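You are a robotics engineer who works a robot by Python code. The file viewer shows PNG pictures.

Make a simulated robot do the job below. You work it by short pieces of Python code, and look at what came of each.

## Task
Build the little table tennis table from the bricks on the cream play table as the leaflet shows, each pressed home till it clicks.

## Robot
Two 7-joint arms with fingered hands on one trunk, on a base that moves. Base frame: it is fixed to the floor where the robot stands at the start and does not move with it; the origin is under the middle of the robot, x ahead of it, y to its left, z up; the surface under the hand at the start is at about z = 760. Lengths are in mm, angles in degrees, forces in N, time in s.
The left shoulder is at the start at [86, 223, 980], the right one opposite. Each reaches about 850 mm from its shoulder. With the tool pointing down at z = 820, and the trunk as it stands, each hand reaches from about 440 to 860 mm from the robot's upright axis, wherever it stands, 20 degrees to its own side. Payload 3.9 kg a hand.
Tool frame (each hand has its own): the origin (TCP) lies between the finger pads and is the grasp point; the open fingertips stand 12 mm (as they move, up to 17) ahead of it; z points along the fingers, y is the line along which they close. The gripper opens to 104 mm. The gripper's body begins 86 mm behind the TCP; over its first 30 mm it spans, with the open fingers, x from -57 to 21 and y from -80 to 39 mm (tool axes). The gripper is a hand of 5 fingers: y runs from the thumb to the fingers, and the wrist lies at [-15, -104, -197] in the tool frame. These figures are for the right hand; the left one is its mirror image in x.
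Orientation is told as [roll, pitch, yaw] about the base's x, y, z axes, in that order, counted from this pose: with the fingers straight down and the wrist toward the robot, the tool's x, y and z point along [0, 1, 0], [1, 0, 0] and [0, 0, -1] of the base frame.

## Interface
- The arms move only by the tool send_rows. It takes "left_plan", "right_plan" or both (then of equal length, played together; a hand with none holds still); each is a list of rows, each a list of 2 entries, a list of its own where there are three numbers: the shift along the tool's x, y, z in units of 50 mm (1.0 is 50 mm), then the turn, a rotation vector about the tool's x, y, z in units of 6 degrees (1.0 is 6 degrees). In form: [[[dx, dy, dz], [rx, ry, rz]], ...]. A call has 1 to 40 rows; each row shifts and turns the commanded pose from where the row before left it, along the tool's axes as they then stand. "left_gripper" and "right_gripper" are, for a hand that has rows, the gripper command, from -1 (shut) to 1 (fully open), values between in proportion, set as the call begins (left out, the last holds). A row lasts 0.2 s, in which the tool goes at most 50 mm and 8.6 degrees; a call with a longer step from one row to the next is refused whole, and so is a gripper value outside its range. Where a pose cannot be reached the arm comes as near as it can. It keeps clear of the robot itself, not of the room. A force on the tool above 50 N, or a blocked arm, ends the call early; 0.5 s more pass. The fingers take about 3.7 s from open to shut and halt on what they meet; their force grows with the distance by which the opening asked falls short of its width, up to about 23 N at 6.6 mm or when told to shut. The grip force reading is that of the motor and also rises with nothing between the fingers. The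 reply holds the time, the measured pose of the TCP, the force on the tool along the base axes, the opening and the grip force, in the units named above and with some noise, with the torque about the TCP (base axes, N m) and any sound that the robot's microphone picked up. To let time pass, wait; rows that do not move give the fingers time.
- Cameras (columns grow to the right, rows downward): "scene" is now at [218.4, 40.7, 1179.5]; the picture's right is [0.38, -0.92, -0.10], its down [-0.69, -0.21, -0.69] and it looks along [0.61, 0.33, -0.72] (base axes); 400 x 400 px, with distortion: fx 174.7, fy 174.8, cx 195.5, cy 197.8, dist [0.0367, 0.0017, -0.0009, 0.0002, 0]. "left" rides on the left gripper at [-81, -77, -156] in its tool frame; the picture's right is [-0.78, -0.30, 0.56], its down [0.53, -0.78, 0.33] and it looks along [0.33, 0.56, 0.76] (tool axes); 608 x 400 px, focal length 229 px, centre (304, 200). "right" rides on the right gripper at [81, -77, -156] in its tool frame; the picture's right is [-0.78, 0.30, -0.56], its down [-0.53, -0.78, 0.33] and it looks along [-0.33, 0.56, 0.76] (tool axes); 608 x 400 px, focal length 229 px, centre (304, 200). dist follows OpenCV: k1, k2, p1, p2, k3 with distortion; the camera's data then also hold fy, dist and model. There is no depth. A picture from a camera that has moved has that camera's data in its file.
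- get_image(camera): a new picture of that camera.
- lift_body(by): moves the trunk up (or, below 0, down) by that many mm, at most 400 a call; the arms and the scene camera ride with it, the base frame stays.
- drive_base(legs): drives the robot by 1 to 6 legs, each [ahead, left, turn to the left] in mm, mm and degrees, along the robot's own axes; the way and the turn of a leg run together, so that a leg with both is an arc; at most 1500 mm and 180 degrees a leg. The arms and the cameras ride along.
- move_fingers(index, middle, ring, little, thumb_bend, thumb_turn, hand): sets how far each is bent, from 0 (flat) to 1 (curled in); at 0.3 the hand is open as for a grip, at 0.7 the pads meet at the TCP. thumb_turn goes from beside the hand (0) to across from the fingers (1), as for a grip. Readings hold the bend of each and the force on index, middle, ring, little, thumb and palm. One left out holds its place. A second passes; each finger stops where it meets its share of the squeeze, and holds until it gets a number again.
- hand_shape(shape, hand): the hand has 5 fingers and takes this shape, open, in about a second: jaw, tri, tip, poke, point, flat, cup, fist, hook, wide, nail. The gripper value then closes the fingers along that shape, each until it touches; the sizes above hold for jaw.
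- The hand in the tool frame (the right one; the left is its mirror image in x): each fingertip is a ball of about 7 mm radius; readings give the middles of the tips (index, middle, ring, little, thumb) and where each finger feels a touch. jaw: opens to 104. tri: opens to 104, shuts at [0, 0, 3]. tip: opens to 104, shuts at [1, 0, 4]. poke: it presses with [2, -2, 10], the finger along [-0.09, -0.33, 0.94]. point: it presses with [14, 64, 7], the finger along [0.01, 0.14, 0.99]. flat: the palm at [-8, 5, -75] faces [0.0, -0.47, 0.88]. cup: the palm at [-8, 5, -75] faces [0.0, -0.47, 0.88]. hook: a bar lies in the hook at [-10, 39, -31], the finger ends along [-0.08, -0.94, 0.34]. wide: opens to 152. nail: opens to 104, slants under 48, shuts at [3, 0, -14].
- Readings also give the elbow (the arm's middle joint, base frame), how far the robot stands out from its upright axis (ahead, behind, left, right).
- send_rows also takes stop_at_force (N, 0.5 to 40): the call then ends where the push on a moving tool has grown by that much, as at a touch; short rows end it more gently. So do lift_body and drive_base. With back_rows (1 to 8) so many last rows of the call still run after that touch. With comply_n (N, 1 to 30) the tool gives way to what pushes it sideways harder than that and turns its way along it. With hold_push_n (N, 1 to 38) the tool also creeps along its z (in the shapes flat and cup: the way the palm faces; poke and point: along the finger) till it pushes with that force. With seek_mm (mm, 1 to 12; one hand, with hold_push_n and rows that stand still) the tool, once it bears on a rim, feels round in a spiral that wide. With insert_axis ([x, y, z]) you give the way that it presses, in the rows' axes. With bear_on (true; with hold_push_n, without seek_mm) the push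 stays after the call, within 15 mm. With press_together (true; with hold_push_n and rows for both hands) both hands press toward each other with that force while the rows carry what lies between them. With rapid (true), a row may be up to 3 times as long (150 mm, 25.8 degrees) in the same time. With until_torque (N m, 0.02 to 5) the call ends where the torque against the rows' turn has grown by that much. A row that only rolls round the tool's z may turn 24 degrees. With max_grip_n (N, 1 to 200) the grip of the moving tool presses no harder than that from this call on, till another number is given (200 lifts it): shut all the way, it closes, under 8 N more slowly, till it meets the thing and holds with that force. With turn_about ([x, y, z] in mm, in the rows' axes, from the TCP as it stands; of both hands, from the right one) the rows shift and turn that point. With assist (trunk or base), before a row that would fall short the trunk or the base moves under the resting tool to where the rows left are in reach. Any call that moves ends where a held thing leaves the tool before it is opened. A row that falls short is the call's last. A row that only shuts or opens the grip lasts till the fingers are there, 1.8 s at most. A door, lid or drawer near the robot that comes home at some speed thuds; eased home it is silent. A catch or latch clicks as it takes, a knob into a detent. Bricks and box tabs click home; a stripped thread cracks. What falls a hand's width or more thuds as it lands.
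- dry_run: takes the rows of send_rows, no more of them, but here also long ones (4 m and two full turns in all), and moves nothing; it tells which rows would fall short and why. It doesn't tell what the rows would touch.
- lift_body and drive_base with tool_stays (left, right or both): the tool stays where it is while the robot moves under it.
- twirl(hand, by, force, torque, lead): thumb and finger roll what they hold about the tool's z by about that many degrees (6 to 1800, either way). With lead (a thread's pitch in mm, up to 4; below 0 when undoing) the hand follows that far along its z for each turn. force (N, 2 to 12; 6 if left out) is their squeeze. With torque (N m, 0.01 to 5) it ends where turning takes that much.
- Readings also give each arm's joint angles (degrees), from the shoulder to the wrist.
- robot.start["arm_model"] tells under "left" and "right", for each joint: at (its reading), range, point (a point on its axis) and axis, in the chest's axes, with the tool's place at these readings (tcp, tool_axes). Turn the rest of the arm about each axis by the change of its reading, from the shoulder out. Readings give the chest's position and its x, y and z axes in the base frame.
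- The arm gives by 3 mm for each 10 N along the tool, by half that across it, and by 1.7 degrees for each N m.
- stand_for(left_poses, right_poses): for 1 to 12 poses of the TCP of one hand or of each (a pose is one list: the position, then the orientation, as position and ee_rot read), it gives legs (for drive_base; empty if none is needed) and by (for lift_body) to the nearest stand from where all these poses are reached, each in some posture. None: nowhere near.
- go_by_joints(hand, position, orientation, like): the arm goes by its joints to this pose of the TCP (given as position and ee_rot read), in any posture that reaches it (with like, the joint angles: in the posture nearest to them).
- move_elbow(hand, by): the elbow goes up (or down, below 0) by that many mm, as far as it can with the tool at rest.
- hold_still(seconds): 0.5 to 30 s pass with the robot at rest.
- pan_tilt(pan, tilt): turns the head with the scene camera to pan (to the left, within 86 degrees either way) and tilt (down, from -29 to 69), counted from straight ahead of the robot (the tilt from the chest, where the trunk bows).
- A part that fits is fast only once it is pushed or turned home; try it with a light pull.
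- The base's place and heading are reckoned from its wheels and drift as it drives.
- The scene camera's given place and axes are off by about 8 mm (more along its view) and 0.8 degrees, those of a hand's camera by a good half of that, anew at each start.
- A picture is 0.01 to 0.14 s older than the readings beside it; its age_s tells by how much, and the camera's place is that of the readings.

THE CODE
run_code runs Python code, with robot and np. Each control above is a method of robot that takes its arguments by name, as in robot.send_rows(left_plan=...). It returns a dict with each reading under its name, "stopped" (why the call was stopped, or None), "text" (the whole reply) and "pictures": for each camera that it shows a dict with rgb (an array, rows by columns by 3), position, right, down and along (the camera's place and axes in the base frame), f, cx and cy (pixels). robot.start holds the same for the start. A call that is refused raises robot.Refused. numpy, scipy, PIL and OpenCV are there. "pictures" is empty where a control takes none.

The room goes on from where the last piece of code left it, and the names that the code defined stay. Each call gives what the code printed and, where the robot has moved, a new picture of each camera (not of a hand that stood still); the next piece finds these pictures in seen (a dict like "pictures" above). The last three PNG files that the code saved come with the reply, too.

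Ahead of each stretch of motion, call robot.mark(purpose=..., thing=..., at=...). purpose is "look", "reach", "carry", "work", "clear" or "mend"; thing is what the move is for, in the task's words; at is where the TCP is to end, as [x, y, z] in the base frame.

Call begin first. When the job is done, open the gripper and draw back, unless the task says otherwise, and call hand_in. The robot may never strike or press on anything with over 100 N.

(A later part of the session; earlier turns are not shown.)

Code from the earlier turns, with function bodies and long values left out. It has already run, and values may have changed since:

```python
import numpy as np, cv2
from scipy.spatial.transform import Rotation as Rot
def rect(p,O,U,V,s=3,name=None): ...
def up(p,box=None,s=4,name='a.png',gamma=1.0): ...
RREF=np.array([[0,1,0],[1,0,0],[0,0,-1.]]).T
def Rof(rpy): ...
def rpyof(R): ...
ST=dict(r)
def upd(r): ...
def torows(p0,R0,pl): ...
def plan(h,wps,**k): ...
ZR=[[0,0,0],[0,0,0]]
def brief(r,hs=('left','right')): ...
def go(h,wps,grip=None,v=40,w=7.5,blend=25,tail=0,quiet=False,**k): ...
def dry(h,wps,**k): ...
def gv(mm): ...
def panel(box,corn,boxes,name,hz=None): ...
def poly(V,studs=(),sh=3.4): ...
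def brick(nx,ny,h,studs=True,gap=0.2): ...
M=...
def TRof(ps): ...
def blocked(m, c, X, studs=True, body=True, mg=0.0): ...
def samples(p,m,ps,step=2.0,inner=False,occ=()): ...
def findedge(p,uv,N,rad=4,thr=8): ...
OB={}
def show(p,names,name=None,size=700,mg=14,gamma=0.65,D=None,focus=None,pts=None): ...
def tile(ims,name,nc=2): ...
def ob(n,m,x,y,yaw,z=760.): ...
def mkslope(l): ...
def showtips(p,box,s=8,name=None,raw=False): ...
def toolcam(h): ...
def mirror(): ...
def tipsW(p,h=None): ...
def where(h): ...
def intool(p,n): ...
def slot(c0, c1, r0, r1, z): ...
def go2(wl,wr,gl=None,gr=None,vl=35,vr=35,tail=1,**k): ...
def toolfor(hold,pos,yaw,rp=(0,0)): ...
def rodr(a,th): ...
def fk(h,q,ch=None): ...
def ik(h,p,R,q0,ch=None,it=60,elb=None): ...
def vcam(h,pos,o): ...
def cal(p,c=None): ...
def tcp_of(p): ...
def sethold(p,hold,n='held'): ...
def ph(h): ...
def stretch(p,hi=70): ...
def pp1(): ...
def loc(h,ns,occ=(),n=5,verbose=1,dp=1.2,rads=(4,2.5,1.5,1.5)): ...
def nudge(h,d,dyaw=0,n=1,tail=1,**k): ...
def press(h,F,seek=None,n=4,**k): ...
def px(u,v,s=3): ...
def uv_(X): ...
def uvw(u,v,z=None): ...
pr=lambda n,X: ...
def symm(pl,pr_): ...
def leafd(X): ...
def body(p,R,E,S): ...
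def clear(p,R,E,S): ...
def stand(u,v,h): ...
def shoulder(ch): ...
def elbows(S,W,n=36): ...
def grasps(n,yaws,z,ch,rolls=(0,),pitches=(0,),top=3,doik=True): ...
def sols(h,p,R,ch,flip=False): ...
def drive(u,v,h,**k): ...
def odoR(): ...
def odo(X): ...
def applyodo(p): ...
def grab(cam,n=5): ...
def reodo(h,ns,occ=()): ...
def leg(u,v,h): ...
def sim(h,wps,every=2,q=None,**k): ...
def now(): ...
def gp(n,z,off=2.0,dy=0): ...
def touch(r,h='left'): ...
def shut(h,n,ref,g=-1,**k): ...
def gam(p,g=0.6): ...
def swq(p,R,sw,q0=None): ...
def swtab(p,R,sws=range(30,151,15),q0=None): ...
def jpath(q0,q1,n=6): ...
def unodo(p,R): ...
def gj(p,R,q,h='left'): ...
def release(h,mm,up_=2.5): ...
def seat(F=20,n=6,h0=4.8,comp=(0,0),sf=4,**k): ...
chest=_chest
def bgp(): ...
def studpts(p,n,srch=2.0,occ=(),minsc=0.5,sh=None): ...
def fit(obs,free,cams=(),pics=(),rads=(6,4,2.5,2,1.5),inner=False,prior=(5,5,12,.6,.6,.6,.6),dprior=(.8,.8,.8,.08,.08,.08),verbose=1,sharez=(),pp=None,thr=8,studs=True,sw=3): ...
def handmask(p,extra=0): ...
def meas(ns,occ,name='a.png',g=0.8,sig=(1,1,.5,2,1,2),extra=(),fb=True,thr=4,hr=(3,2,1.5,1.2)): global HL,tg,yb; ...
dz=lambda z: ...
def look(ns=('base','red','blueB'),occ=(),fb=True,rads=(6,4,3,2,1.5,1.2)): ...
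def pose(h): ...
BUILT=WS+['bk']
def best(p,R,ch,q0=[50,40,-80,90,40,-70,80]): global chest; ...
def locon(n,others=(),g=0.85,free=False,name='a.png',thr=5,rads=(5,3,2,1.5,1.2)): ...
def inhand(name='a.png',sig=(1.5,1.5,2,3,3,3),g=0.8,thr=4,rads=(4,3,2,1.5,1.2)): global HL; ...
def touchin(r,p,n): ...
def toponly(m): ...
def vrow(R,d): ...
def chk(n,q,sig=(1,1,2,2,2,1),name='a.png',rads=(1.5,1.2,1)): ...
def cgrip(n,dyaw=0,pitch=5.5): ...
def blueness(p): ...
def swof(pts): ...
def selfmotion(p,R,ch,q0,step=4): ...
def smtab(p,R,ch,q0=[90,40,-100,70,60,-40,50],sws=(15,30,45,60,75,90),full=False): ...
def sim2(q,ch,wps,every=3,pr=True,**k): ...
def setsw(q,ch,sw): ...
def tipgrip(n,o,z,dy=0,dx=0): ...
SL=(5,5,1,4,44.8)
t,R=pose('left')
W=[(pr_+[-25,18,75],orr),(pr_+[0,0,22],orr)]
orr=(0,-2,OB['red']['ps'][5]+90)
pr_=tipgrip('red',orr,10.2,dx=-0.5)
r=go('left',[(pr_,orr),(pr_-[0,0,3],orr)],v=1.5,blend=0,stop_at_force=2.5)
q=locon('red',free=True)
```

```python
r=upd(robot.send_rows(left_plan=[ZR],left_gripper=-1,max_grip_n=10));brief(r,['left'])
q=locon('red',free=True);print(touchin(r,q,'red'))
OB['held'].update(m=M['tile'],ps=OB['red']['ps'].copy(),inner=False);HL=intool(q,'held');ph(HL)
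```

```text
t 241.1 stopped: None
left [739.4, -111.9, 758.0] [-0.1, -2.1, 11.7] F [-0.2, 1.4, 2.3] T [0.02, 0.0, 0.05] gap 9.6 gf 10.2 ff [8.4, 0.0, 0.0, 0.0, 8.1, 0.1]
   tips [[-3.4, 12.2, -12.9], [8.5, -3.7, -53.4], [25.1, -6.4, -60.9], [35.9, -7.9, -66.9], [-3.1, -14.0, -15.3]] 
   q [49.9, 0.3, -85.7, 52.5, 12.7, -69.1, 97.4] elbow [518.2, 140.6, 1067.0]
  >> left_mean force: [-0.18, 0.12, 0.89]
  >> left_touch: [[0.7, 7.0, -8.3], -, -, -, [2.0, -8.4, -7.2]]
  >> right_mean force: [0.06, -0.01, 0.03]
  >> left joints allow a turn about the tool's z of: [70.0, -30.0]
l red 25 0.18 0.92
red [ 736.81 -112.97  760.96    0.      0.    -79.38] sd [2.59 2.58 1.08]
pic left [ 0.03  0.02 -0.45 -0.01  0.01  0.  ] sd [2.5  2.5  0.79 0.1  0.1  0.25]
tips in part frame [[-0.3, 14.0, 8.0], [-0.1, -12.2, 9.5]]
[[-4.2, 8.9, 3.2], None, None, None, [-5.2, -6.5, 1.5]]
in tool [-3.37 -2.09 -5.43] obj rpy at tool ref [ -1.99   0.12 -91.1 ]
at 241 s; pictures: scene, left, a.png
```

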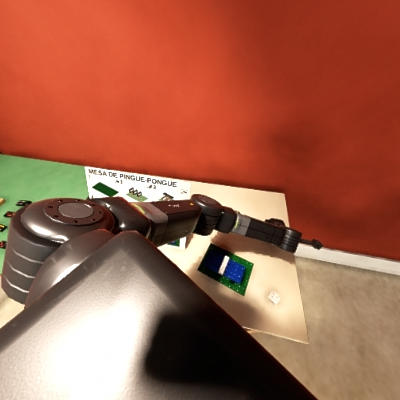

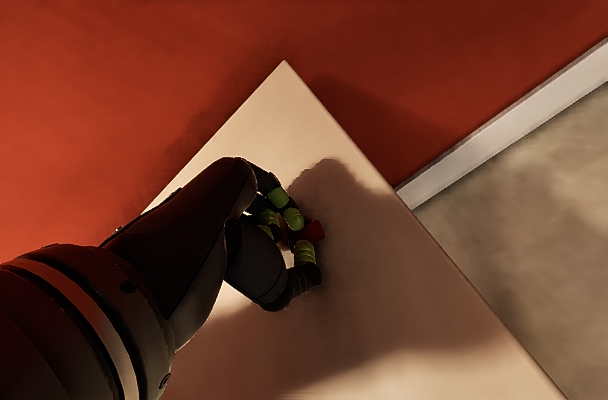

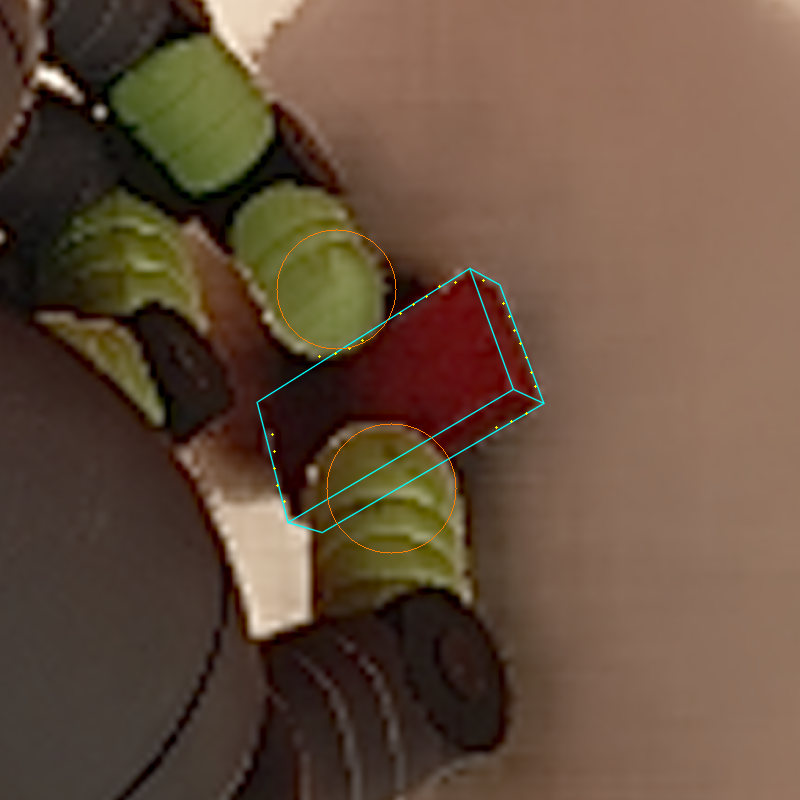

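```python
SL=(2,2,2,3,51.2);DY=-180;tg=slot(*SL);yb=OB['base']['ps'][5];p1,R1=toolfor(HL,tg,yb+DY);print(rpyof(R1))
t,R=pose('left');robot.mark(purpose='carry',thing='red 1x2 tile',at=unodo(p1,R1)[0].tolist())
r=go('left',[(t+[0,0,24],None)],v=7,blend=0)
def redness(p):
    q=dict(p);x=np.clip(p['rgb'],0,255)+2;b=(x[...,0]-x[...,1])/(x[...,0]+x[...,1]);q['rgb']=np.repeat((np.clip(b+0.2,0,1.2)*210)[...,None],3,2).astype(np.float32);return q
p=inhand(sig=(1.5,1.5,2,4,4,3),g=0.7);up(p,(270,190,350,280),10,'b.png',0.6)
```

```text
[ -0.15387184  -1.98690731 -89.46779138]
t 242.8 stopped: None
left [739.8, -112.9, 781.3] [-0.1, -2.1, 11.7] F [0.1, -0.1, -0.6] T [-0.04, 0.02, -0.02] gap 9.5 gf 10.1 ff [8.1, 0.0, 0.0, 0.0, 8.2, 0.0]
   tips [[-4.8, 12.1, -13.6], [9.6, -2.9, -59.3], [25.1, -5.1, -65.3], [37.5, -6.5, -70.1], [-3.1, -14.0, -15.3]] 
   q [51.1, 2.6, -84.5, 58.9, 13.3, -73.6, 96.5] elbow [524.5, 152.7, 1071.2]
  >> left_touch: [[0.3, 7.7, -7.5], -, -, -, [0.1, -9.3, -7.1]]
  >> left joints allow a turn about the tool's z of: [70.0, -40.0]
l held 34 0.06 1.00
held [ 736.06 -111.88  785.09    0.21   -0.45  -80.8 ] sd [0.44 0.58 0.89 1.89 1.16 0.67]
in tool [-3.92 -2.1  -4.95] obj rpy at tool ref [ -1.83  -0.35 -92.51]
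at 243 s; pictures: scene, left, a.png, b.png
```

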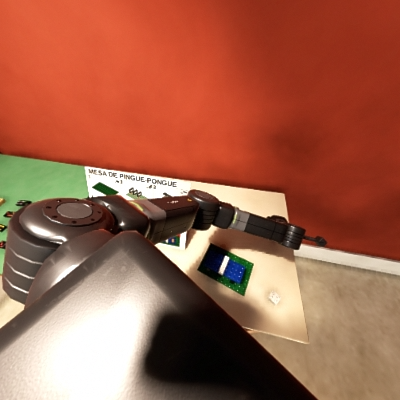

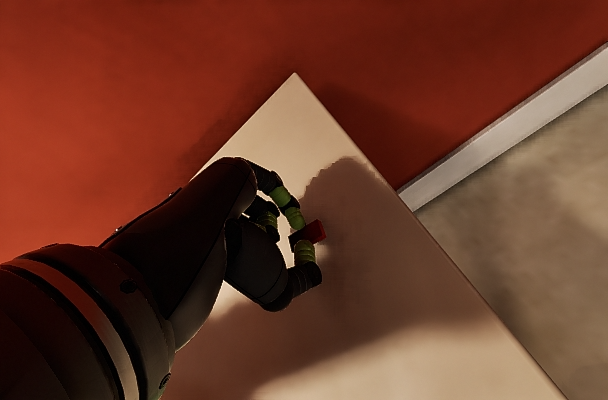

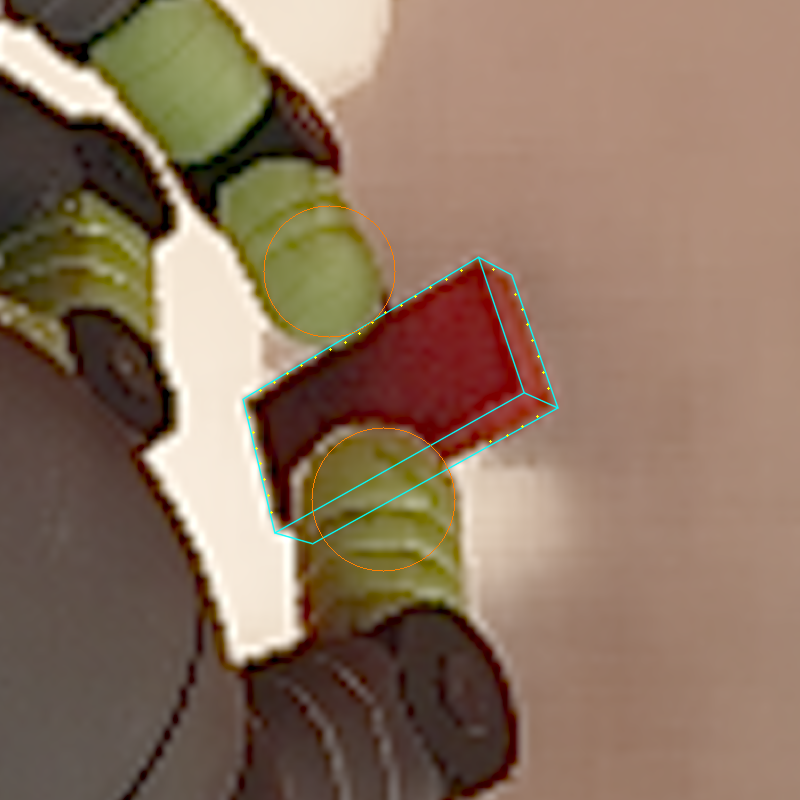

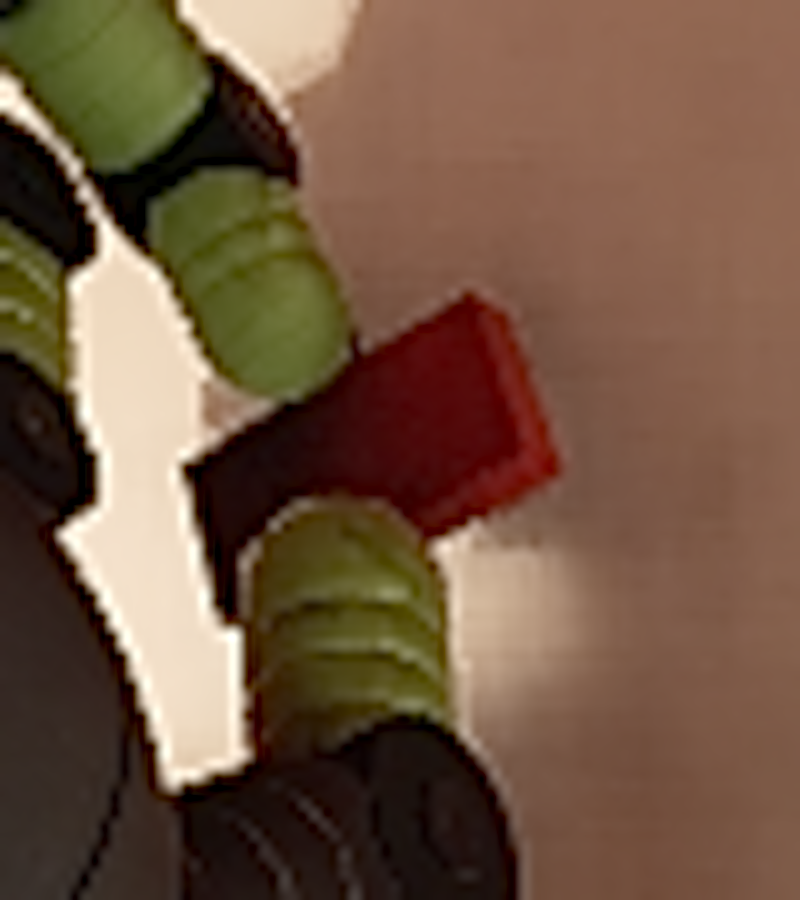

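```python
def alongray(H,z):
    c=np.array([-81,-77,-156.]);d=H[0]-c;return (c+d*(z-c[2])/d[2],H[1])
HL=alongray(HL,-3.6);ph(HL)
p1,R1=toolfor(HL,tg+[0,0,18],yb+DY);t,R=pose('left')
W=[(t+[-35,25,70],(0,-2,0)),(p1+[25,0,35],R1),(p1,R1)];sim2(ST['left_joint angles'],chest(),W+[(p1-[0,0,18],R1)],v=30);dr=dry('left',W+[(p1-[0,0,18],R1)],v=30)
```

```text
in tool [-3.23 -1.43 -3.6 ] obj rpy at tool ref [ -1.83  -0.35 -92.51]
0 [ 678. -301.  792.] [ 51.   5. -85.  64.  14. -75.  96.] err 0 0 sw 113 el [ 555.   15. 1075.] wr [ 568. -274.  985.] clear [ 85. 210.]
3 [ 649. -265.  849.] [ 54.  18. -86.  90.  16. -80.  89.] err 0 0 sw 109 el [ 591.   80. 1092.] wr [ 549. -216. 1043.] clear [ 57. 235.]
6 [ 620. -216.  855.] [ 55.  32. -90. 106.  17. -67.  77.] err 0 0 sw 102 el [ 607.  156. 1112.] wr [ 543. -133. 1049.] clear [ 57. 265.]
9 [ 590. -166.  859.] [ 57.  44. -97. 115.  20. -51.  62.] err 0 0 sw 92 el [ 611.  220. 1144.] wr [ 548.  -62. 1053.] clear [ 79. 291.]
12 [ 560. -116.  864.] [  65.   54. -107.  120.   30.  -33.   40.] err 0 0 sw 81 el [ 610.  265. 1187.] wr [ 559.   -4. 1057.] clear [ 81. 292.]
15 [529. -68. 864.] [  83.   56. -131.  122.   50.  -16.    9.] err 0 0 sw 64 el [ 620.  271. 1242.] wr [ 569.   36. 1058.] clear [ 60. 282.]
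18 [505. -59. 815.] [  67.   56. -123.  118.   37.  -16.   13.] err 0 0 sw 67 el [ 607.  277. 1194.] wr [ 546.   45. 1009.] clear [ 55. 295.]
  min clear [ 54. 210.] margin 16 err 0 rows 19
every row is in reach
left fingertips at the last pose, as now bent (base frame): [[500.0, 65.0, 827.0], [512.0, 82.0, 873.0], [528.0, 85.0, 879.0], [540.0, 87.0, 884.0], [500.0, 91.0, 829.0]]
at 243 s; pictures: scene
```

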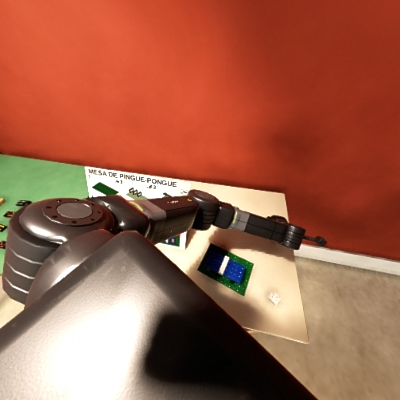

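```python
r=go('left',W,v=30,tail=1);now();OB['held']['inner']=True
p=meas(['base','b2','b1'],BUILT,g=0.7,sig=(1.5,1.5,.3,3,2,3))
```

```text
t 246.9 stopped: None
left [504.7, 76.4, 833.2] [0.6, -1.6, -87.7] F [-0.4, 0.1, -0.8] T [0.01, 0.01, -0.02] gap 9.5 gf 10.1 ff [8.2, 0.1, 0.1, 0.0, 8.3, 0.0]
   tips [[-4.8, 12.1, -13.6], [9.6, -2.9, -59.3], [25.1, -5.1, -65.3], [37.5, -6.5, -70.1], [-3.1, -14.0, -15.3]] 
   q [71.2, 57.0, -124.2, 121.0, 37.2, -17.9, 15.5] elbow [509.2, 432.6, 1206.9]
  >> left_touch: [[0.4, 7.1, -7.8], -, -, -, [-0.7, -8.9, -7.3]]
  >> left joints allow a turn about the tool's z of: [10.0, -120.0]
tcp [502.2  82.  832. ] [  0.5  -1.6 -87.7] uv [505. -59. 832.] elbow uv [ 610.  280. 1207.] clear [ 65. 292.] chest z 1279.3
l base 103 0.23 0.67; l base* 14 0.12 0.93; l b2 33 0.15 0.91; l b2* 7 0.08 1.00; l b1 84 0.09 0.92; l b1* 6 0.04 1.00
base [513.92  28.9  760.96   0.     0.    -0.7 ] sd [2.04 2.02 0.15]
pic left [0.14 0.11 1.13 0.15 0.1  0.  ] sd [2.   2.   0.22 0.05 0.05 0.15]
l held 44 0.21 0.89
held [498.78  83.61 836.47   1.62   3.14 179.67] sd [0.2  0.22 0.29 1.27 0.66 0.55]
in tool [-3.26 -1.1  -3.8 ] obj rpy at tool ref [  0.23   2.69 -92.67]
ERR [ 0.18 -1.48 17.91  1.62  3.14  0.37]
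at 247 s; pictures: scene, left, a.png
```

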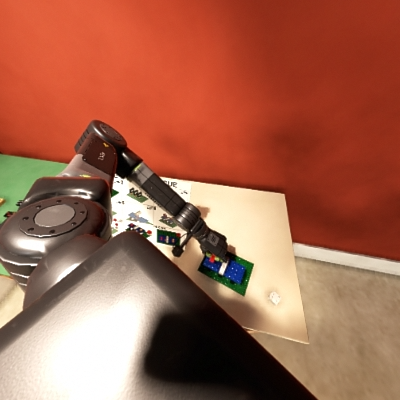

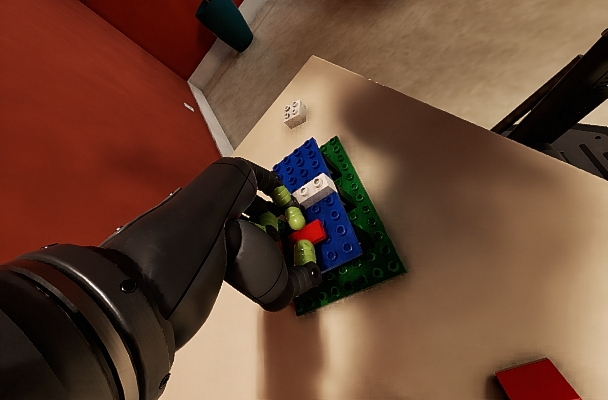

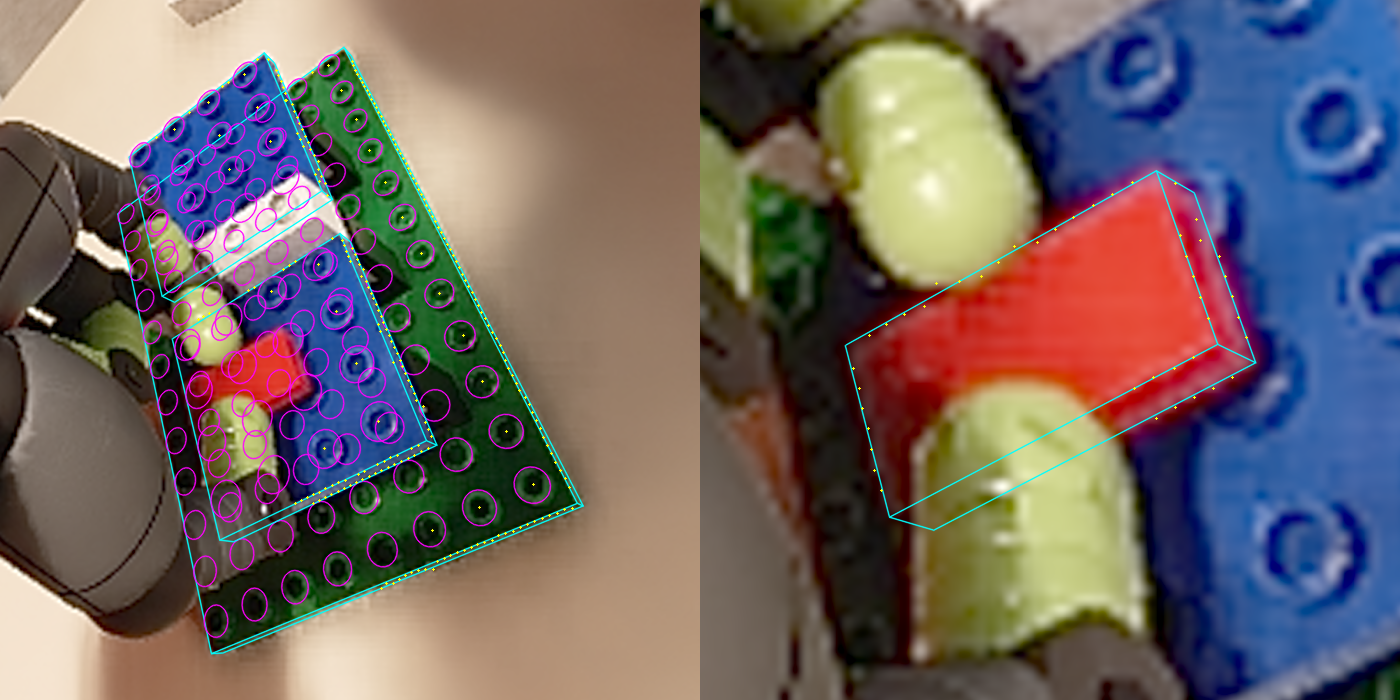

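```python
HL=(HL[0],RREF.T@Rot.from_euler('xyz',[-1,0.8,-92.6],degrees=True).as_matrix());OB['held']['inner']=False
p1,R1=toolfor(HL,tg+[0,0,6.5],yb+DY)
r=go('left',[(p1,R1)],v=6,tail=1,quiet=True);print(r['left_ft_force'],r['left_finger forces'],touch(r))
p=meas(['base','b2','b1'],BUILT,g=0.7,sig=(1.5,1.5,.2,.5,.5,3))
```

```text
[0.6, -0.1, -0.1] [8.2, 0.1, 0.0, 0.0, 8.1, 0.1] [[0.3, 7.1, -7.3], None, None, None, [0.0, -8.2, -6.7]]
l base 100 0.22 0.76; l base* 12 0.09 0.92; l b2 36 0.13 0.94; l b2* 7 0.14 1.00; l b1 90 0.11 0.93; l b1* 5 0.07 1.00
base [515.5   29.26 760.96   0.     0.    -0.66] sd [2.04 2.02 0.15]
pic left [0.17 0.11 1.13 0.08 0.32 0.01] sd [2.   2.   0.22 0.05 0.05 0.15]
l held 34 0.35 0.62
held [499.94  85.32 824.94   0.46   0.2  179.04] sd [0.16 0.16 0.2  0.49 0.47 0.71]
in tool [-3.02 -1.05 -3.85] obj rpy at tool ref [ -0.99   0.92 -92.8 ]
ERR [-0.21 -0.12  6.38  0.46  0.2  -0.29]
at 248 s; pictures: scene, left, a.png
```

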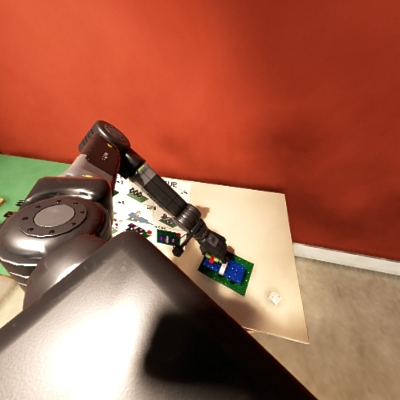

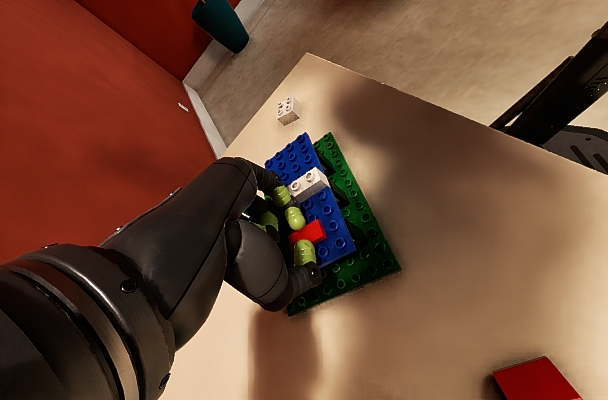

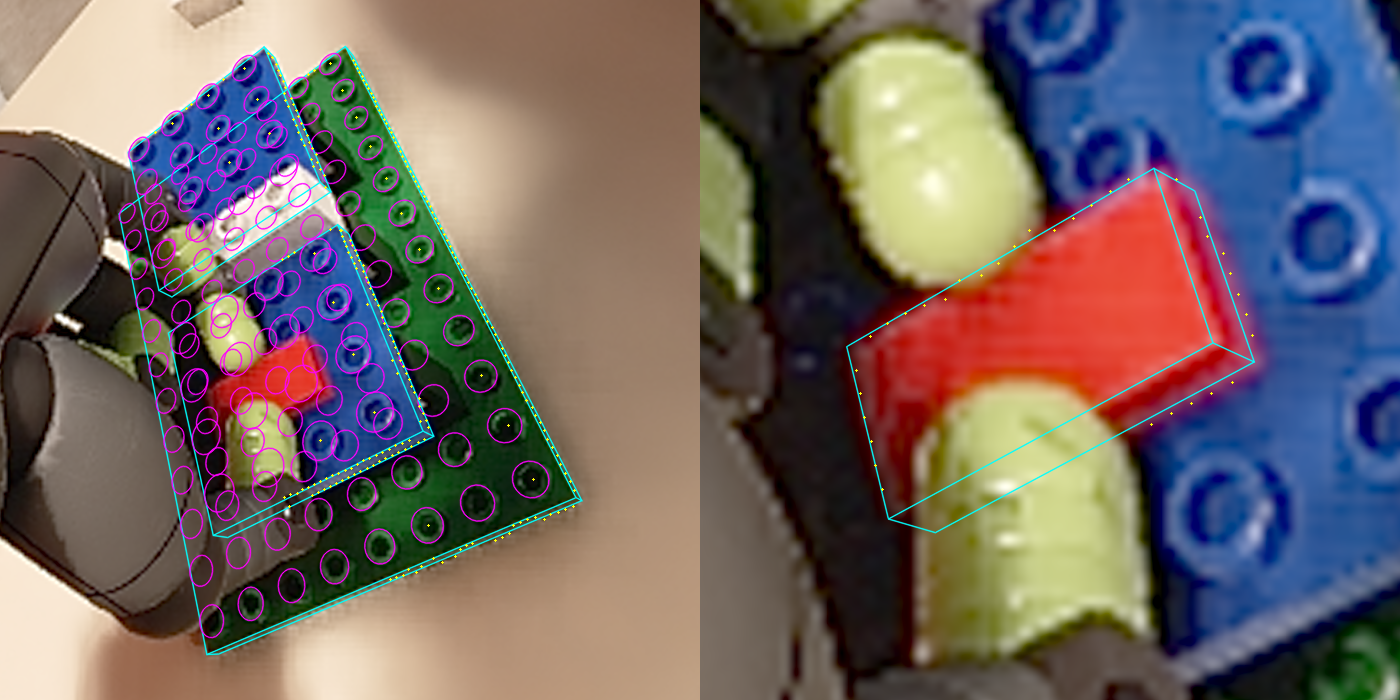

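```python
t,R=pose('left');robot.mark(purpose='work',thing='red 1x2 tile',at=unodo(t-[0,0,6.4],R)[0].tolist())
r=upd(robot.send_rows(left_plan=[vrow(R,[0.1,0.1,-1.5])]+[ZR]*5,hold_push_n=8,insert_axis=(R.T@[0,0,-1]).tolist()));brief(r,['left'])
p=meas(['base','b2','b1'],BUILT,g=0.7,sig=(1.5,1.5,.4,.5,.5,3))
```

```text
t 249.4 stopped: None
left [504.0, 79.0, 815.2] [-0.4, -1.7, -88.3] F [1.0, 2.4, 9.2] T [-0.01, 0.0, -0.05] gap 9.8 gf 10.0 ff [11.9, 0.0, 0.0, 0.0, 17.9, 0.0]
   tips [[-4.8, 12.1, -13.6], [9.6, -2.9, -59.3], [24.9, -4.6, -64.8], [37.5, -6.5, -70.1], [-3.1, -14.0, -15.3]] 
   q [70.4, 54.9, -125.7, 117.1, 38.5, -14.8, 14.4] elbow [515.4, 428.2, 1201.4]
  >> left_mean force: [0.22, 0.98, 5.4]
  >> left_touch: [[-0.9, 7.6, -8.0], -, -, -, [-0.4, -10.5, -8.5]]
  >> right_mean force: [0.1, 0.11, -0.22]
  >> left joints allow a turn about the tool's z of: [10.0, -150.0]
l base 101 0.21 0.76; l base* 13 0.20 1.00; l b2 35 0.13 0.94; l b2* 7 0.06 1.00; l b1 99 0.11 0.93; l b1* 6 0.16 1.00
base [516.41  29.94 760.96   0.     0.    -0.65] sd [2.04 2.02 0.15]
pic left [0.22 0.12 1.45 0.06 0.13 0.01] sd [2.   2.   0.19 0.05 0.05 0.15]
l held 34 0.12 0.97
held [501.89  85.23 818.21   0.59   0.23 181.02] sd [0.21 0.23 0.35 0.49 0.47 0.56]
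in tool [-3.09 -0.76 -3.8 ] obj rpy at tool ref [ -0.95   0.82 -90.81]
ERR [ 0.84 -0.89 -0.35  0.59  0.23  1.67]
at 249 s; pictures: scene, left, a.png
```

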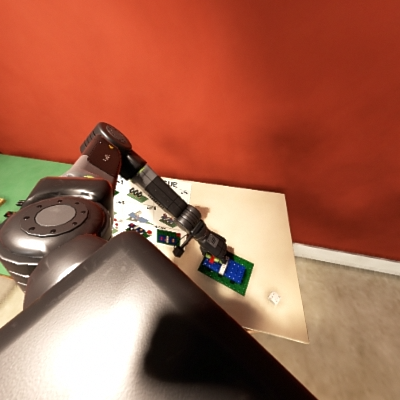

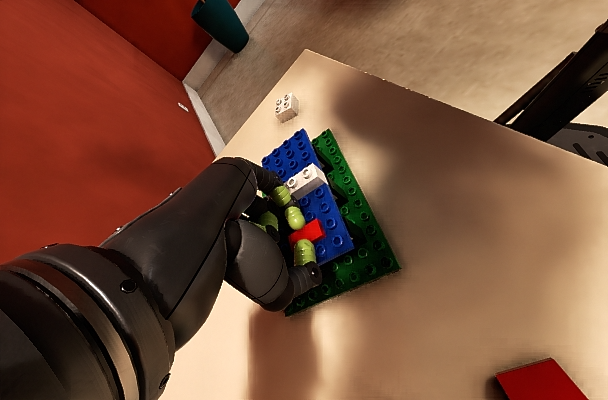

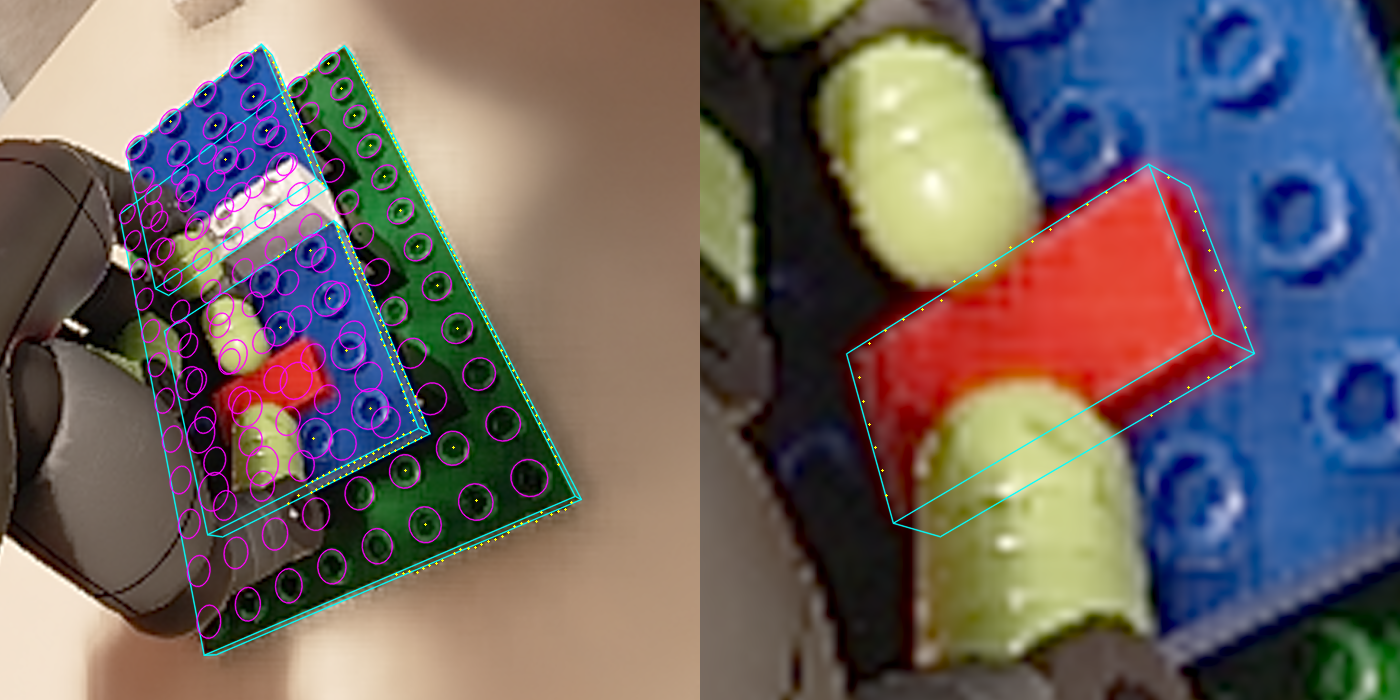

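```python
t,R=pose('left')
r=upd(robot.send_rows(left_plan=[vrow(R,[0,0,2]),vrow(R,[0,0,.5]),vrow(R,[0,0,1]),vrow(R,[0,0,3]),vrow(R,[0,0,6])],left_gripper=gv(16)));print(r['stopped'],r['left_finger forces'],r['left_finger_gap'],[l for l in r['text'].split('\n') if 'heard' in l])
OB['rt']=dict(m=M['tile'],ps=np.r_[tg+[0,0,1.5],0,0,yb+DY],nomask=True)
q=look(['base','b2','b1'],occ=BUILT+['rt'],rads=(5,3,2,1.5,1.2));OB['rt']['ps']=np.r_[slot(*SL)+[0,0,1.5],0,0,OB['base']['ps'][5]+DY];chk('rt',q,sig=(1,1,.5,1,1,2))
e=OB['rt']['ps'][:3]-slot(*SL)
if np.hypot(*e[:2])<1.2 and e[2]<3.8:
    yb=OB['base']['ps'][5];Rp=Rof((0,-1,yb-88));cp=slot(2,2,2,3,51.2+6.4+1.5);pp_=cp-Rp@[-2.5,0,-6]
    print(pp_-pose('left')[0])
    r=go('left',[(pp_+[0,0,3],Rp)],grip=-1,v=4,tail=2,quiet=True,max_grip_n=10);print(r['left_finger_gap'],r['left_fingertips'],r['left_ft_force'],touch(r))
    q=look(['base','b2','b1'],occ=BUILT+['rt'],rads=(5,3,2,1.5,1.2));cp=slot(2,2,2,3,51.2+6.4+1.5);print(tipsW(q)[[0,4]]-cp);show(q,['rt'],'b.png',pts=tipsW(q)[[0,4]],mg=25)
```

```text
None [0.0, 0.1, 0.0, 0.0, 0.0, 0.0] 16.9 []
l base 135 0.24 0.66; l base* 16 0.22 0.88; l b2 42 0.12 0.90; l b2* 9 0.05 1.00; l b1 84 0.10 0.96; l b1* 7 0.10 1.00
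base [515.18  29.59 760.96   0.     0.    -0.7 ] sd [2.04 2.02 0.15]
pic left [0.19 0.16 1.92 0.22 0.14 0.01] sd [2.   2.   0.15 0.04 0.05 0.15]
l rt 30 0.09 1.00
rt [ 499.97   85.72  819.96   -0.01   -0.49 -179.86] sd [0.23 0.25 0.43 0.96 0.8  0.58]
ERR [ 0.11 -0.06  1.4  -0.01 -0.49  0.84]
[-0.23422104  1.79345238 -4.16584783]
0.0 [[-3.3, 5.1, -12.8], [8.8, -4.2, -48.2], [25.1, -7.0, -56.0], [35.7, -9.0, -61.1], [-2.7, -8.9, -14.7]] [-0.8, 0.2, 0.4] None
l base 124 0.28 0.63; l base* 14 0.12 0.93; l b2 33 0.16 0.85; l b2* 9 0.05 1.00; l b1 85 0.09 0.93; l b1* 6 0.10 1.00
base [516.03  28.98 760.96   0.     0.    -0.68] sd [2.04 2.02 0.15]
pic left [0.17 0.13 1.12 0.15 0.16 0.01] sd [2.   2.   0.17 0.04 0.05 0.15]
[[-0.3298689  -4.27198283  8.99119446]
 [-0.06051552  9.77381924 10.60763898]]
at 253 s; pictures: scene, left, a.png, b.png
```

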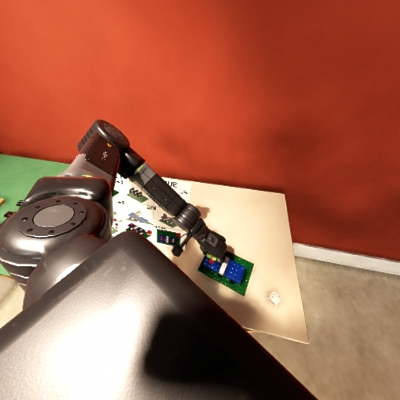

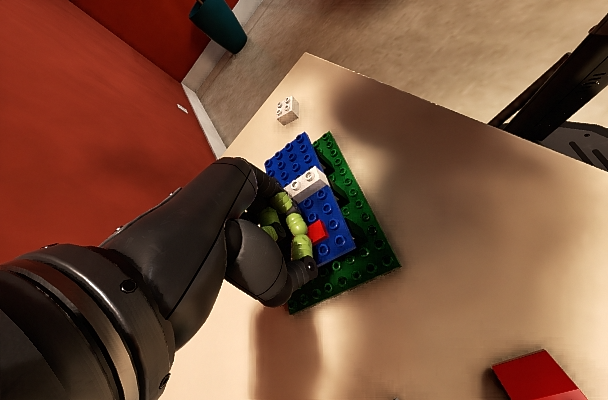

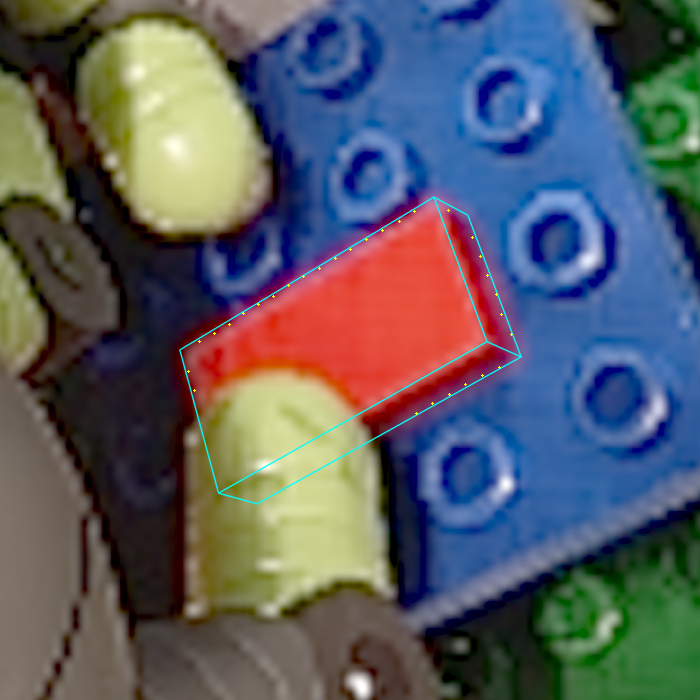

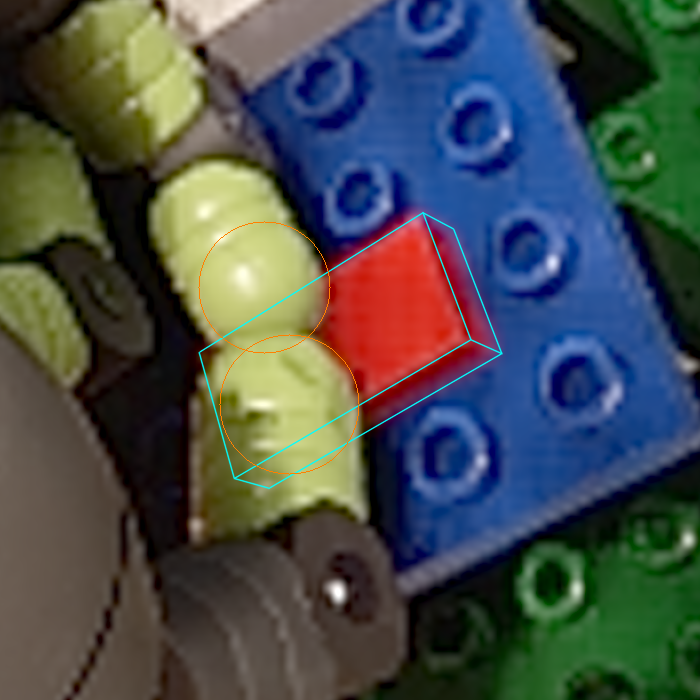

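```python
t,R=pose('left')
r=upd(robot.send_rows(left_plan=[vrow(R,[0.1,-2.5,-0.5])]+[ZR]*6,hold_push_n=17,insert_axis=(R.T@[0,0,-1]).tolist()));brief(r,['left'])
q=look(['base','b2','b1'],occ=BUILT+['rt'],rads=(5,3,2,1.5,1.2));OB['rt']['ps']=np.r_[slot(*SL),0,0,OB['base']['ps'][5]+DY];print(touchin(r,q,'rt'));show(q,['rt'],'b.png',pts=tipsW(q)[[0,4]],mg=25)
```

```text
t 254.3 stopped: None
left [503.6, 76.0, 815.4] [-0.2, -1.7, -88.8] F [0.9, 3.0, 18.5] T [0.06, 0.11, 0.0] gap 0.0 gf 10.2 ff [0.0, 0.0, 0.0, 0.0, 25.3, 0.1]
   tips [[-5.0, 3.0, -14.9], [8.0, -1.7, -58.0], [24.8, -5.0, -65.1], [37.1, -5.5, -70.1], [-2.7, -7.1, -17.2]] 
   q [70.0, 54.7, -125.1, 117.3, 38.2, -15.2, 14.1] elbow [515.8, 422.9, 1198.9]
  >> left_mean force: [1.0, 2.14, 14.83]
  >> left_touch: [-, -, -, -, [-3.2, -4.8, -10.7]]
  >> right_mean force: [-0.18, -0.1, 0.05]
  >> left joints allow a turn about the tool's z of: [10.0, -150.0]
  >> heard: click
l base 132 0.25 0.67; l base* 17 0.15 0.88; l b2 31 0.12 0.90; l b2* 8 0.05 1.00; l b1 89 0.13 0.89; l b1* 4 0.09 1.00
base [516.22  29.31 760.96   0.     0.    -0.8 ] sd [2.04 2.02 0.15]
pic left [0.19 0.15 1.76 0.18 0.21 0.01] sd [2.   2.   0.17 0.04 0.05 0.15]
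[None, None, None, None, [0.0, -1.3, 7.2]]
at 254 s; pictures: scene, left, b.png
```

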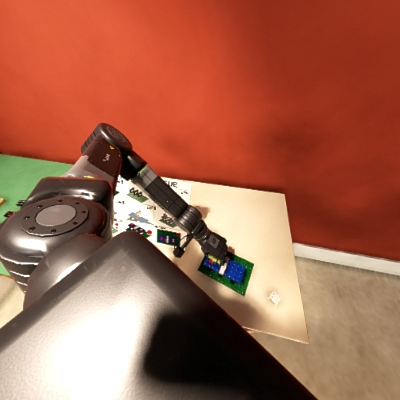

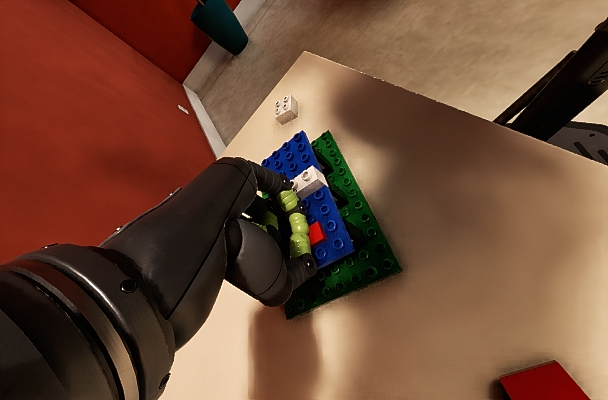

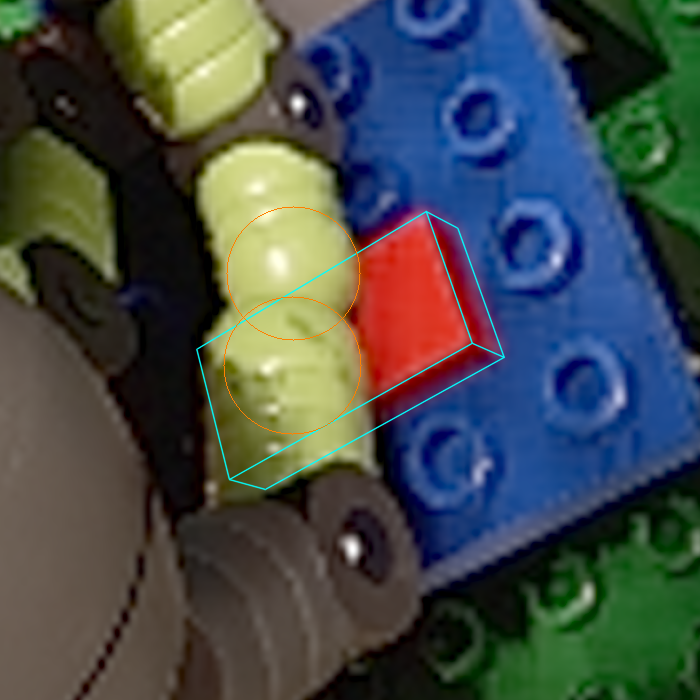

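```python
OB['rt'].update(ps=np.r_[slot(*SL),0,0,OB['base']['ps'][5]],slot=SL,nomask=False);BUILT.append('rt')
t,R=pose('left');yb=OB['base']['ps'][5]
W0=[(t+[0,0,45],None),(uvw(490,-70,900),(0,0,-45))]
q0=sim2(ST['left_joint angles'],chest(),W0)
py=OB['yellow']['ps'][:3]-[0,0,4];oy=(0,-2,75.5);sy=slot(8,8,2,3,47);pb=np.array([394.9,678.7,756]);sb=slot(4,4,2,2,47)
for K in [(173,-27,-17.8),(180,0,-20),(190,20,-24)]:
    ch=stand(*K);print(K)
    qa=sim2(q0,ch,[(uvw(440,200,870),(0,0,30)),(py+[5,-25,50],oy),(py,oy)],every=99)
    qb=sim2(qa,ch,[(py+[5,-10,50],oy),(uvw(440,130,870),(0,0,30)),(sy+[0,0,50],(0,-2,yb)),(sy,(0,-2,yb))],pr=False)
    for yw in(30,45,60,75):
        ob=(0,-2,yw);print(' ball',yw,best(pb,Rof(ob),ch)[0],end='')
        qc=sim2(qb,ch,[(sy+[0,0,50],(0,-2,yb)),(uvw(440,130,880),(0,0,30)),(uvw(470,500,860),ob),(pb+[0,0,60],ob),(pb,ob)],pr=False)
    print(' clear',[best(OB['clear']['ps'][:3]+[0,0,15],Rof((0,0,a)),ch) for a in(-19,)])
```

```text
0 [506. -60. 832.] [  73.   56. -127.  120.   40.  -16.   14.] err 0 0 sw 65 el [ 613.  273. 1212.] wr [ 548.   43. 1026.] clear [ 61. 289.]
3 [502. -63. 873.] [  64.   62. -111.  130.   28.  -32.   32.] err 0 0 sw 77 el [ 588.  309. 1200.] wr [ 518.   46. 1068.] clear [100. 314.]
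6 [493. -68. 892.] [  52.   61. -100.  139.   12.  -54.   59.] err 0 0 sw 88 el [ 577.  309. 1168.] wr [ 470.   36. 1089.] clear [119. 325.]
8 [490. -70. 900.] [ 49.  58. -98. 141.   9. -64.  67.] err 0 0 sw 93 el [ 577.  299. 1154.] wr [ 452.   29. 1097.] clear [108. 325.]
  min clear [ 61. 289.] margin 3 err 0 rows 9
(173, -27, -17.8)
0 [451.  18. 895.] [ 48.  59. -98. 142.   7. -65.  69.] err 0 0 sw 93 el [ 460.  394. 1150.] wr [ 390.  105. 1092.] clear [108. 433.]
18 [457. 492. 757.] [  20.   87. -100.  104.    1.  -55.  163.] err 0 0 sw 17 el [ 357.  485. 1241.] wr [387. 403. 950.] clear [ 60. 435.]
  min clear [ 60. 433.] margin 0 err 18 rows 19
  min clear [ 62. 407.] margin 0 err 0 rows 21
 ball 30 524  min clear [ 39. 325.] margin 0 err 16 rows 24
 ball 45 509  min clear [ 26. 330.] margin 0 err 16 rows 24
 ball 60 499  min clear [ 13. 337.] margin 0 err 15 rows 24
 ball 75 496  min clear [-12. 327.] margin 0 err 14 rows 24
 clear [(506, [(60, 0, 224), (80, 8, 178), (100, 14, 154), (120, 18, 155), (140, 18, 178)])]
(180, 0, -20)
0 [458.  33. 895.] [ 48.  59. -98. 142.   7. -66.  69.] err 0 0 sw 93 el [ 483.  408. 1149.] wr [ 401.  122. 1092.] clear [ 99. 419.]
18 [457. 492. 757.] [ 15.  86. -98. 108.   0. -60. 167.] err 0 0 sw 14 el [ 382.  504. 1236.] wr [387. 403. 950.] clear [ 60. 435.]
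  min clear [ 60. 419.] margin 0 err 22 rows 19
  min clear [ 62. 407.] margin 0 err 0 rows 21
 ball 30 503  min clear [ 39. 325.] margin 0 err 22 rows 24
 ball 45 487  min clear [ 26. 330.] margin 0 err 20 rows 24
 ball 60 478  min clear [ 13. 337.] margin 0 err 19 rows 24
 ball 75 476  min clear [-12. 327.] margin 0 err 17 rows 24
 clear [(522, [(60, 0, 210), (80, 5, 180), (100, 11, 156), (120, 14, 155), (140, 15, 175)])]
(190, 20, -24)
0 [469.  33. 895.] [ 47.  59. -98. 142.   7. -66.  70.] err 0 0 sw 94 el [ 521.  405. 1148.] wr [ 419.  126. 1092.] clear [ 89. 381.]
19 [457. 492. 757.] [  0.  86. -88. 111.  -2. -64. 172.] err 1 2 sw 5 el [ 420.  512. 1232.] wr [387. 403. 950.] clear [ 60. 435.]
  min clear [ 60. 381.] margin 0 err 27 rows 20
  min clear [ 62. 407.] margin 0 err 3 rows 21
 ball 30 485  min clear [ 39. 325.] margin 0 err 29 rows 24
 ball 45 470  min clear [ 26. 330.] margin 0 err 28 rows 24
 ball 60 460  min clear [ 13. 337.] margin 0 err 26 rows 24
 ball 75 457  min clear [-12. 327.] margin 0 err 24 rows 24
 clear [(530, [(60, 0, 203), (80, 4, 175), (100, 10, 149), (120, 13, 146), (140, 13, 164)])]
at 254 s; pictures: none, as the robot has not moved
```

```python
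W0=[(t+[0,0,45],None),(uvw(505,-65,865),(0,0,-30))]
q0=sim2(ST['left_joint angles'],chest(),W0,every=4)
for K in [(173,-27,-17.8),(165,-20,-17.8)]:
    ch=stand(*K);print(K)
    qa=sim2(q0,ch,[(uvw(440,200,825),(0,2,35)),(py+[5,-25,45],oy),(py,oy)],every=3)
    qb=sim2(qa,ch,[(py+[5,-10,50],oy),(uvw(440,130,845),(0,3,30)),(sy+[0,40,45],(0,-2,yb)),(sy,(0,-2,yb))],pr=False)
    for ob in[(0,-2,0),(0,-2,15),(0,-2,30),(-10,-2,30),(-10,-2,45)]:
        print(' ball',ob,best(pb,Rof(ob),ch)[0],end='')
        qc=sim2(qb,ch,[(sy+[0,0,50],(0,-2,yb)),(uvw(440,130,845),(0,3,30)),(uvw(460,510,830),ob),(pb+[0,0,50],ob),(pb,ob)],pr=False)
```

```text
0 [506. -60. 832.] [  73.   56. -127.  120.   40.  -16.   14.] err 0 0 sw 65 el [ 613.  273. 1213.] wr [ 548.   43. 1026.] clear [ 61. 289.]
4 [507. -61. 862.] [  56.   63. -105.  130.   20.  -36.   42.] err 0 0 sw 80 el [ 579.  315. 1182.] wr [ 509.   48. 1057.] clear [ 96. 323.]
8 [505. -64. 864.] [ 42.  57. -95. 135.   3. -63.  71.] err 0 0 sw 94 el [ 563.  304. 1135.] wr [ 457.   30. 1061.] clear [100. 339.]
10 [505. -65. 865.] [ 39.  54. -93. 136.   0. -71.  78.] err 0 0 sw 100 el [ 560.  294. 1119.] wr [ 443.   21. 1062.] clear [ 97. 342.]
  min clear [ 61. 289.] margin 8 err 0 rows 11
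(173, -27, -17.8)
0 [463.  27. 859.] [ 38.  55. -93. 137.  -1. -73.  81.] err 0 0 sw 99 el [ 444.  386. 1116.] wr [ 383.   95. 1057.] clear [ 77. 418.]
3 [454.  97. 845.] [ 28.  62. -92. 139.  -9. -81.  98.] err 0 0 sw 93 el [ 411.  419. 1126.] wr [ 357.  133. 1044.] clear [ 60. 428.]
6 [444. 173. 830.] [ 21.  68. -90. 138. -11. -86. 118.] err 0 0 sw 78 el [ 386.  446. 1147.] wr [ 344.  169. 1031.] clear [ 61. 444.]
9 [444. 275. 819.] [ 16.  80. -89. 134.  -8. -81. 137.] err 0 0 sw 45 el [ 366.  475. 1203.] wr [ 350.  235. 1017.] clear [ 61. 450.]
12 [451. 392. 808.] [ 14.  90. -89. 124.  -2. -69. 153.] err 0 0 sw 26 el [ 353.  488. 1257.] wr [ 369.  321. 1004.] clear [ 60. 454.]
15 [456. 484. 771.] [ 12.  89. -91. 107.   2. -56. 162.] err 0 0 sw 19 el [ 353.  487. 1251.] wr [387. 396. 964.] clear [ 61. 436.]
16 [457. 492. 757.] [ 12.  87. -91. 104.   1. -55. 163.] err 0 0 sw 18 el [ 355.  486. 1240.] wr [387. 403. 950.] clear [ 60. 435.]
  min clear [ 60. 418.] margin 5 err 0 rows 17
  min clear [ 61. 399.] margin 4 err 0 rows 20
 ball (0, -2, 0) 568  min clear [ 20. 319.] margin 0 err 136 rows 24
 ball (0, -2, 15) 545  min clear [ 33. 323.] margin 0 err 24 rows 24
 ball (0, -2, 30) 524  min clear [ 39. 325.] margin 0 err 7 rows 24
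 ball (-10, -2, 30) 548  min clear [ 46. 326.] margin 0 err 34 rows 24
 ball (-10, -2, 45) 525  min clear [ 33. 332.] margin 0 err 49 rows 24
(165, -20, -17.8)
0 [456.  34. 859.] [ 38.  55. -93. 137.  -1. -73.  81.] err 0 0 sw 99 el [ 436.  393. 1116.] wr [ 375.  102. 1057.] clear [ 82. 425.]
3 [449. 101. 845.] [ 29.  61. -91. 138.  -8. -81.  98.] err 0 0 sw 94 el [ 405.  424. 1125.] wr [ 353.  137. 1044.] clear [ 64. 433.]
6 [443. 174. 830.] [ 22.  67. -89. 137.  -9. -86. 117.] err 0 0 sw 81 el [ 382.  449. 1143.] wr [ 343.  170. 1031.] clear [ 62. 445.]
9 [444. 275. 819.] [ 17.  79. -88. 134.  -6. -81. 136.] err 0 0 sw 50 el [ 361.  479. 1197.] wr [ 350.  235. 1017.] clear [ 61. 450.]
12 [451. 392. 808.] [ 14.  89. -88. 124.  -1. -69. 151.] err 0 0 sw 30 el [ 347.  494. 1252.] wr [ 369.  321. 1004.] clear [ 60. 454.]
15 [456. 484. 771.] [ 13.  88. -89. 108.   3. -57. 160.] err 0 0 sw 22 el [ 347.  494. 1248.] wr [387. 396. 964.] clear [ 61. 436.]
16 [457. 492. 757.] [ 12.  86. -90. 104.   3. -55. 161.] err 0 0 sw 20 el [ 348.  492. 1238.] wr [387. 403. 950.] clear [ 60. 435.]
  min clear [ 60. 425.] margin 6 err 0 rows 17
  min clear [ 61. 399.] margin 5 err 0 rows 20
 ball (0, -2, 0) 566  min clear [ 20. 319.] margin 0 err 138 rows 24
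 ball (0, -2, 15) 543  min clear [ 33. 323.] margin 0 err 23 rows 24
 ball (0, -2, 30) 523  min clear [ 39. 325.] margin 0 err 3 rows 24
 ball (-10, -2, 30) 546  min clear [ 46. 326.] margin 0 err 5 rows 24
 ball (-10, -2, 45) 524  min clear [ 33. 332.] margin 0 err 29 rows 24
at 254 s; pictures: none, as the robot has not moved
```

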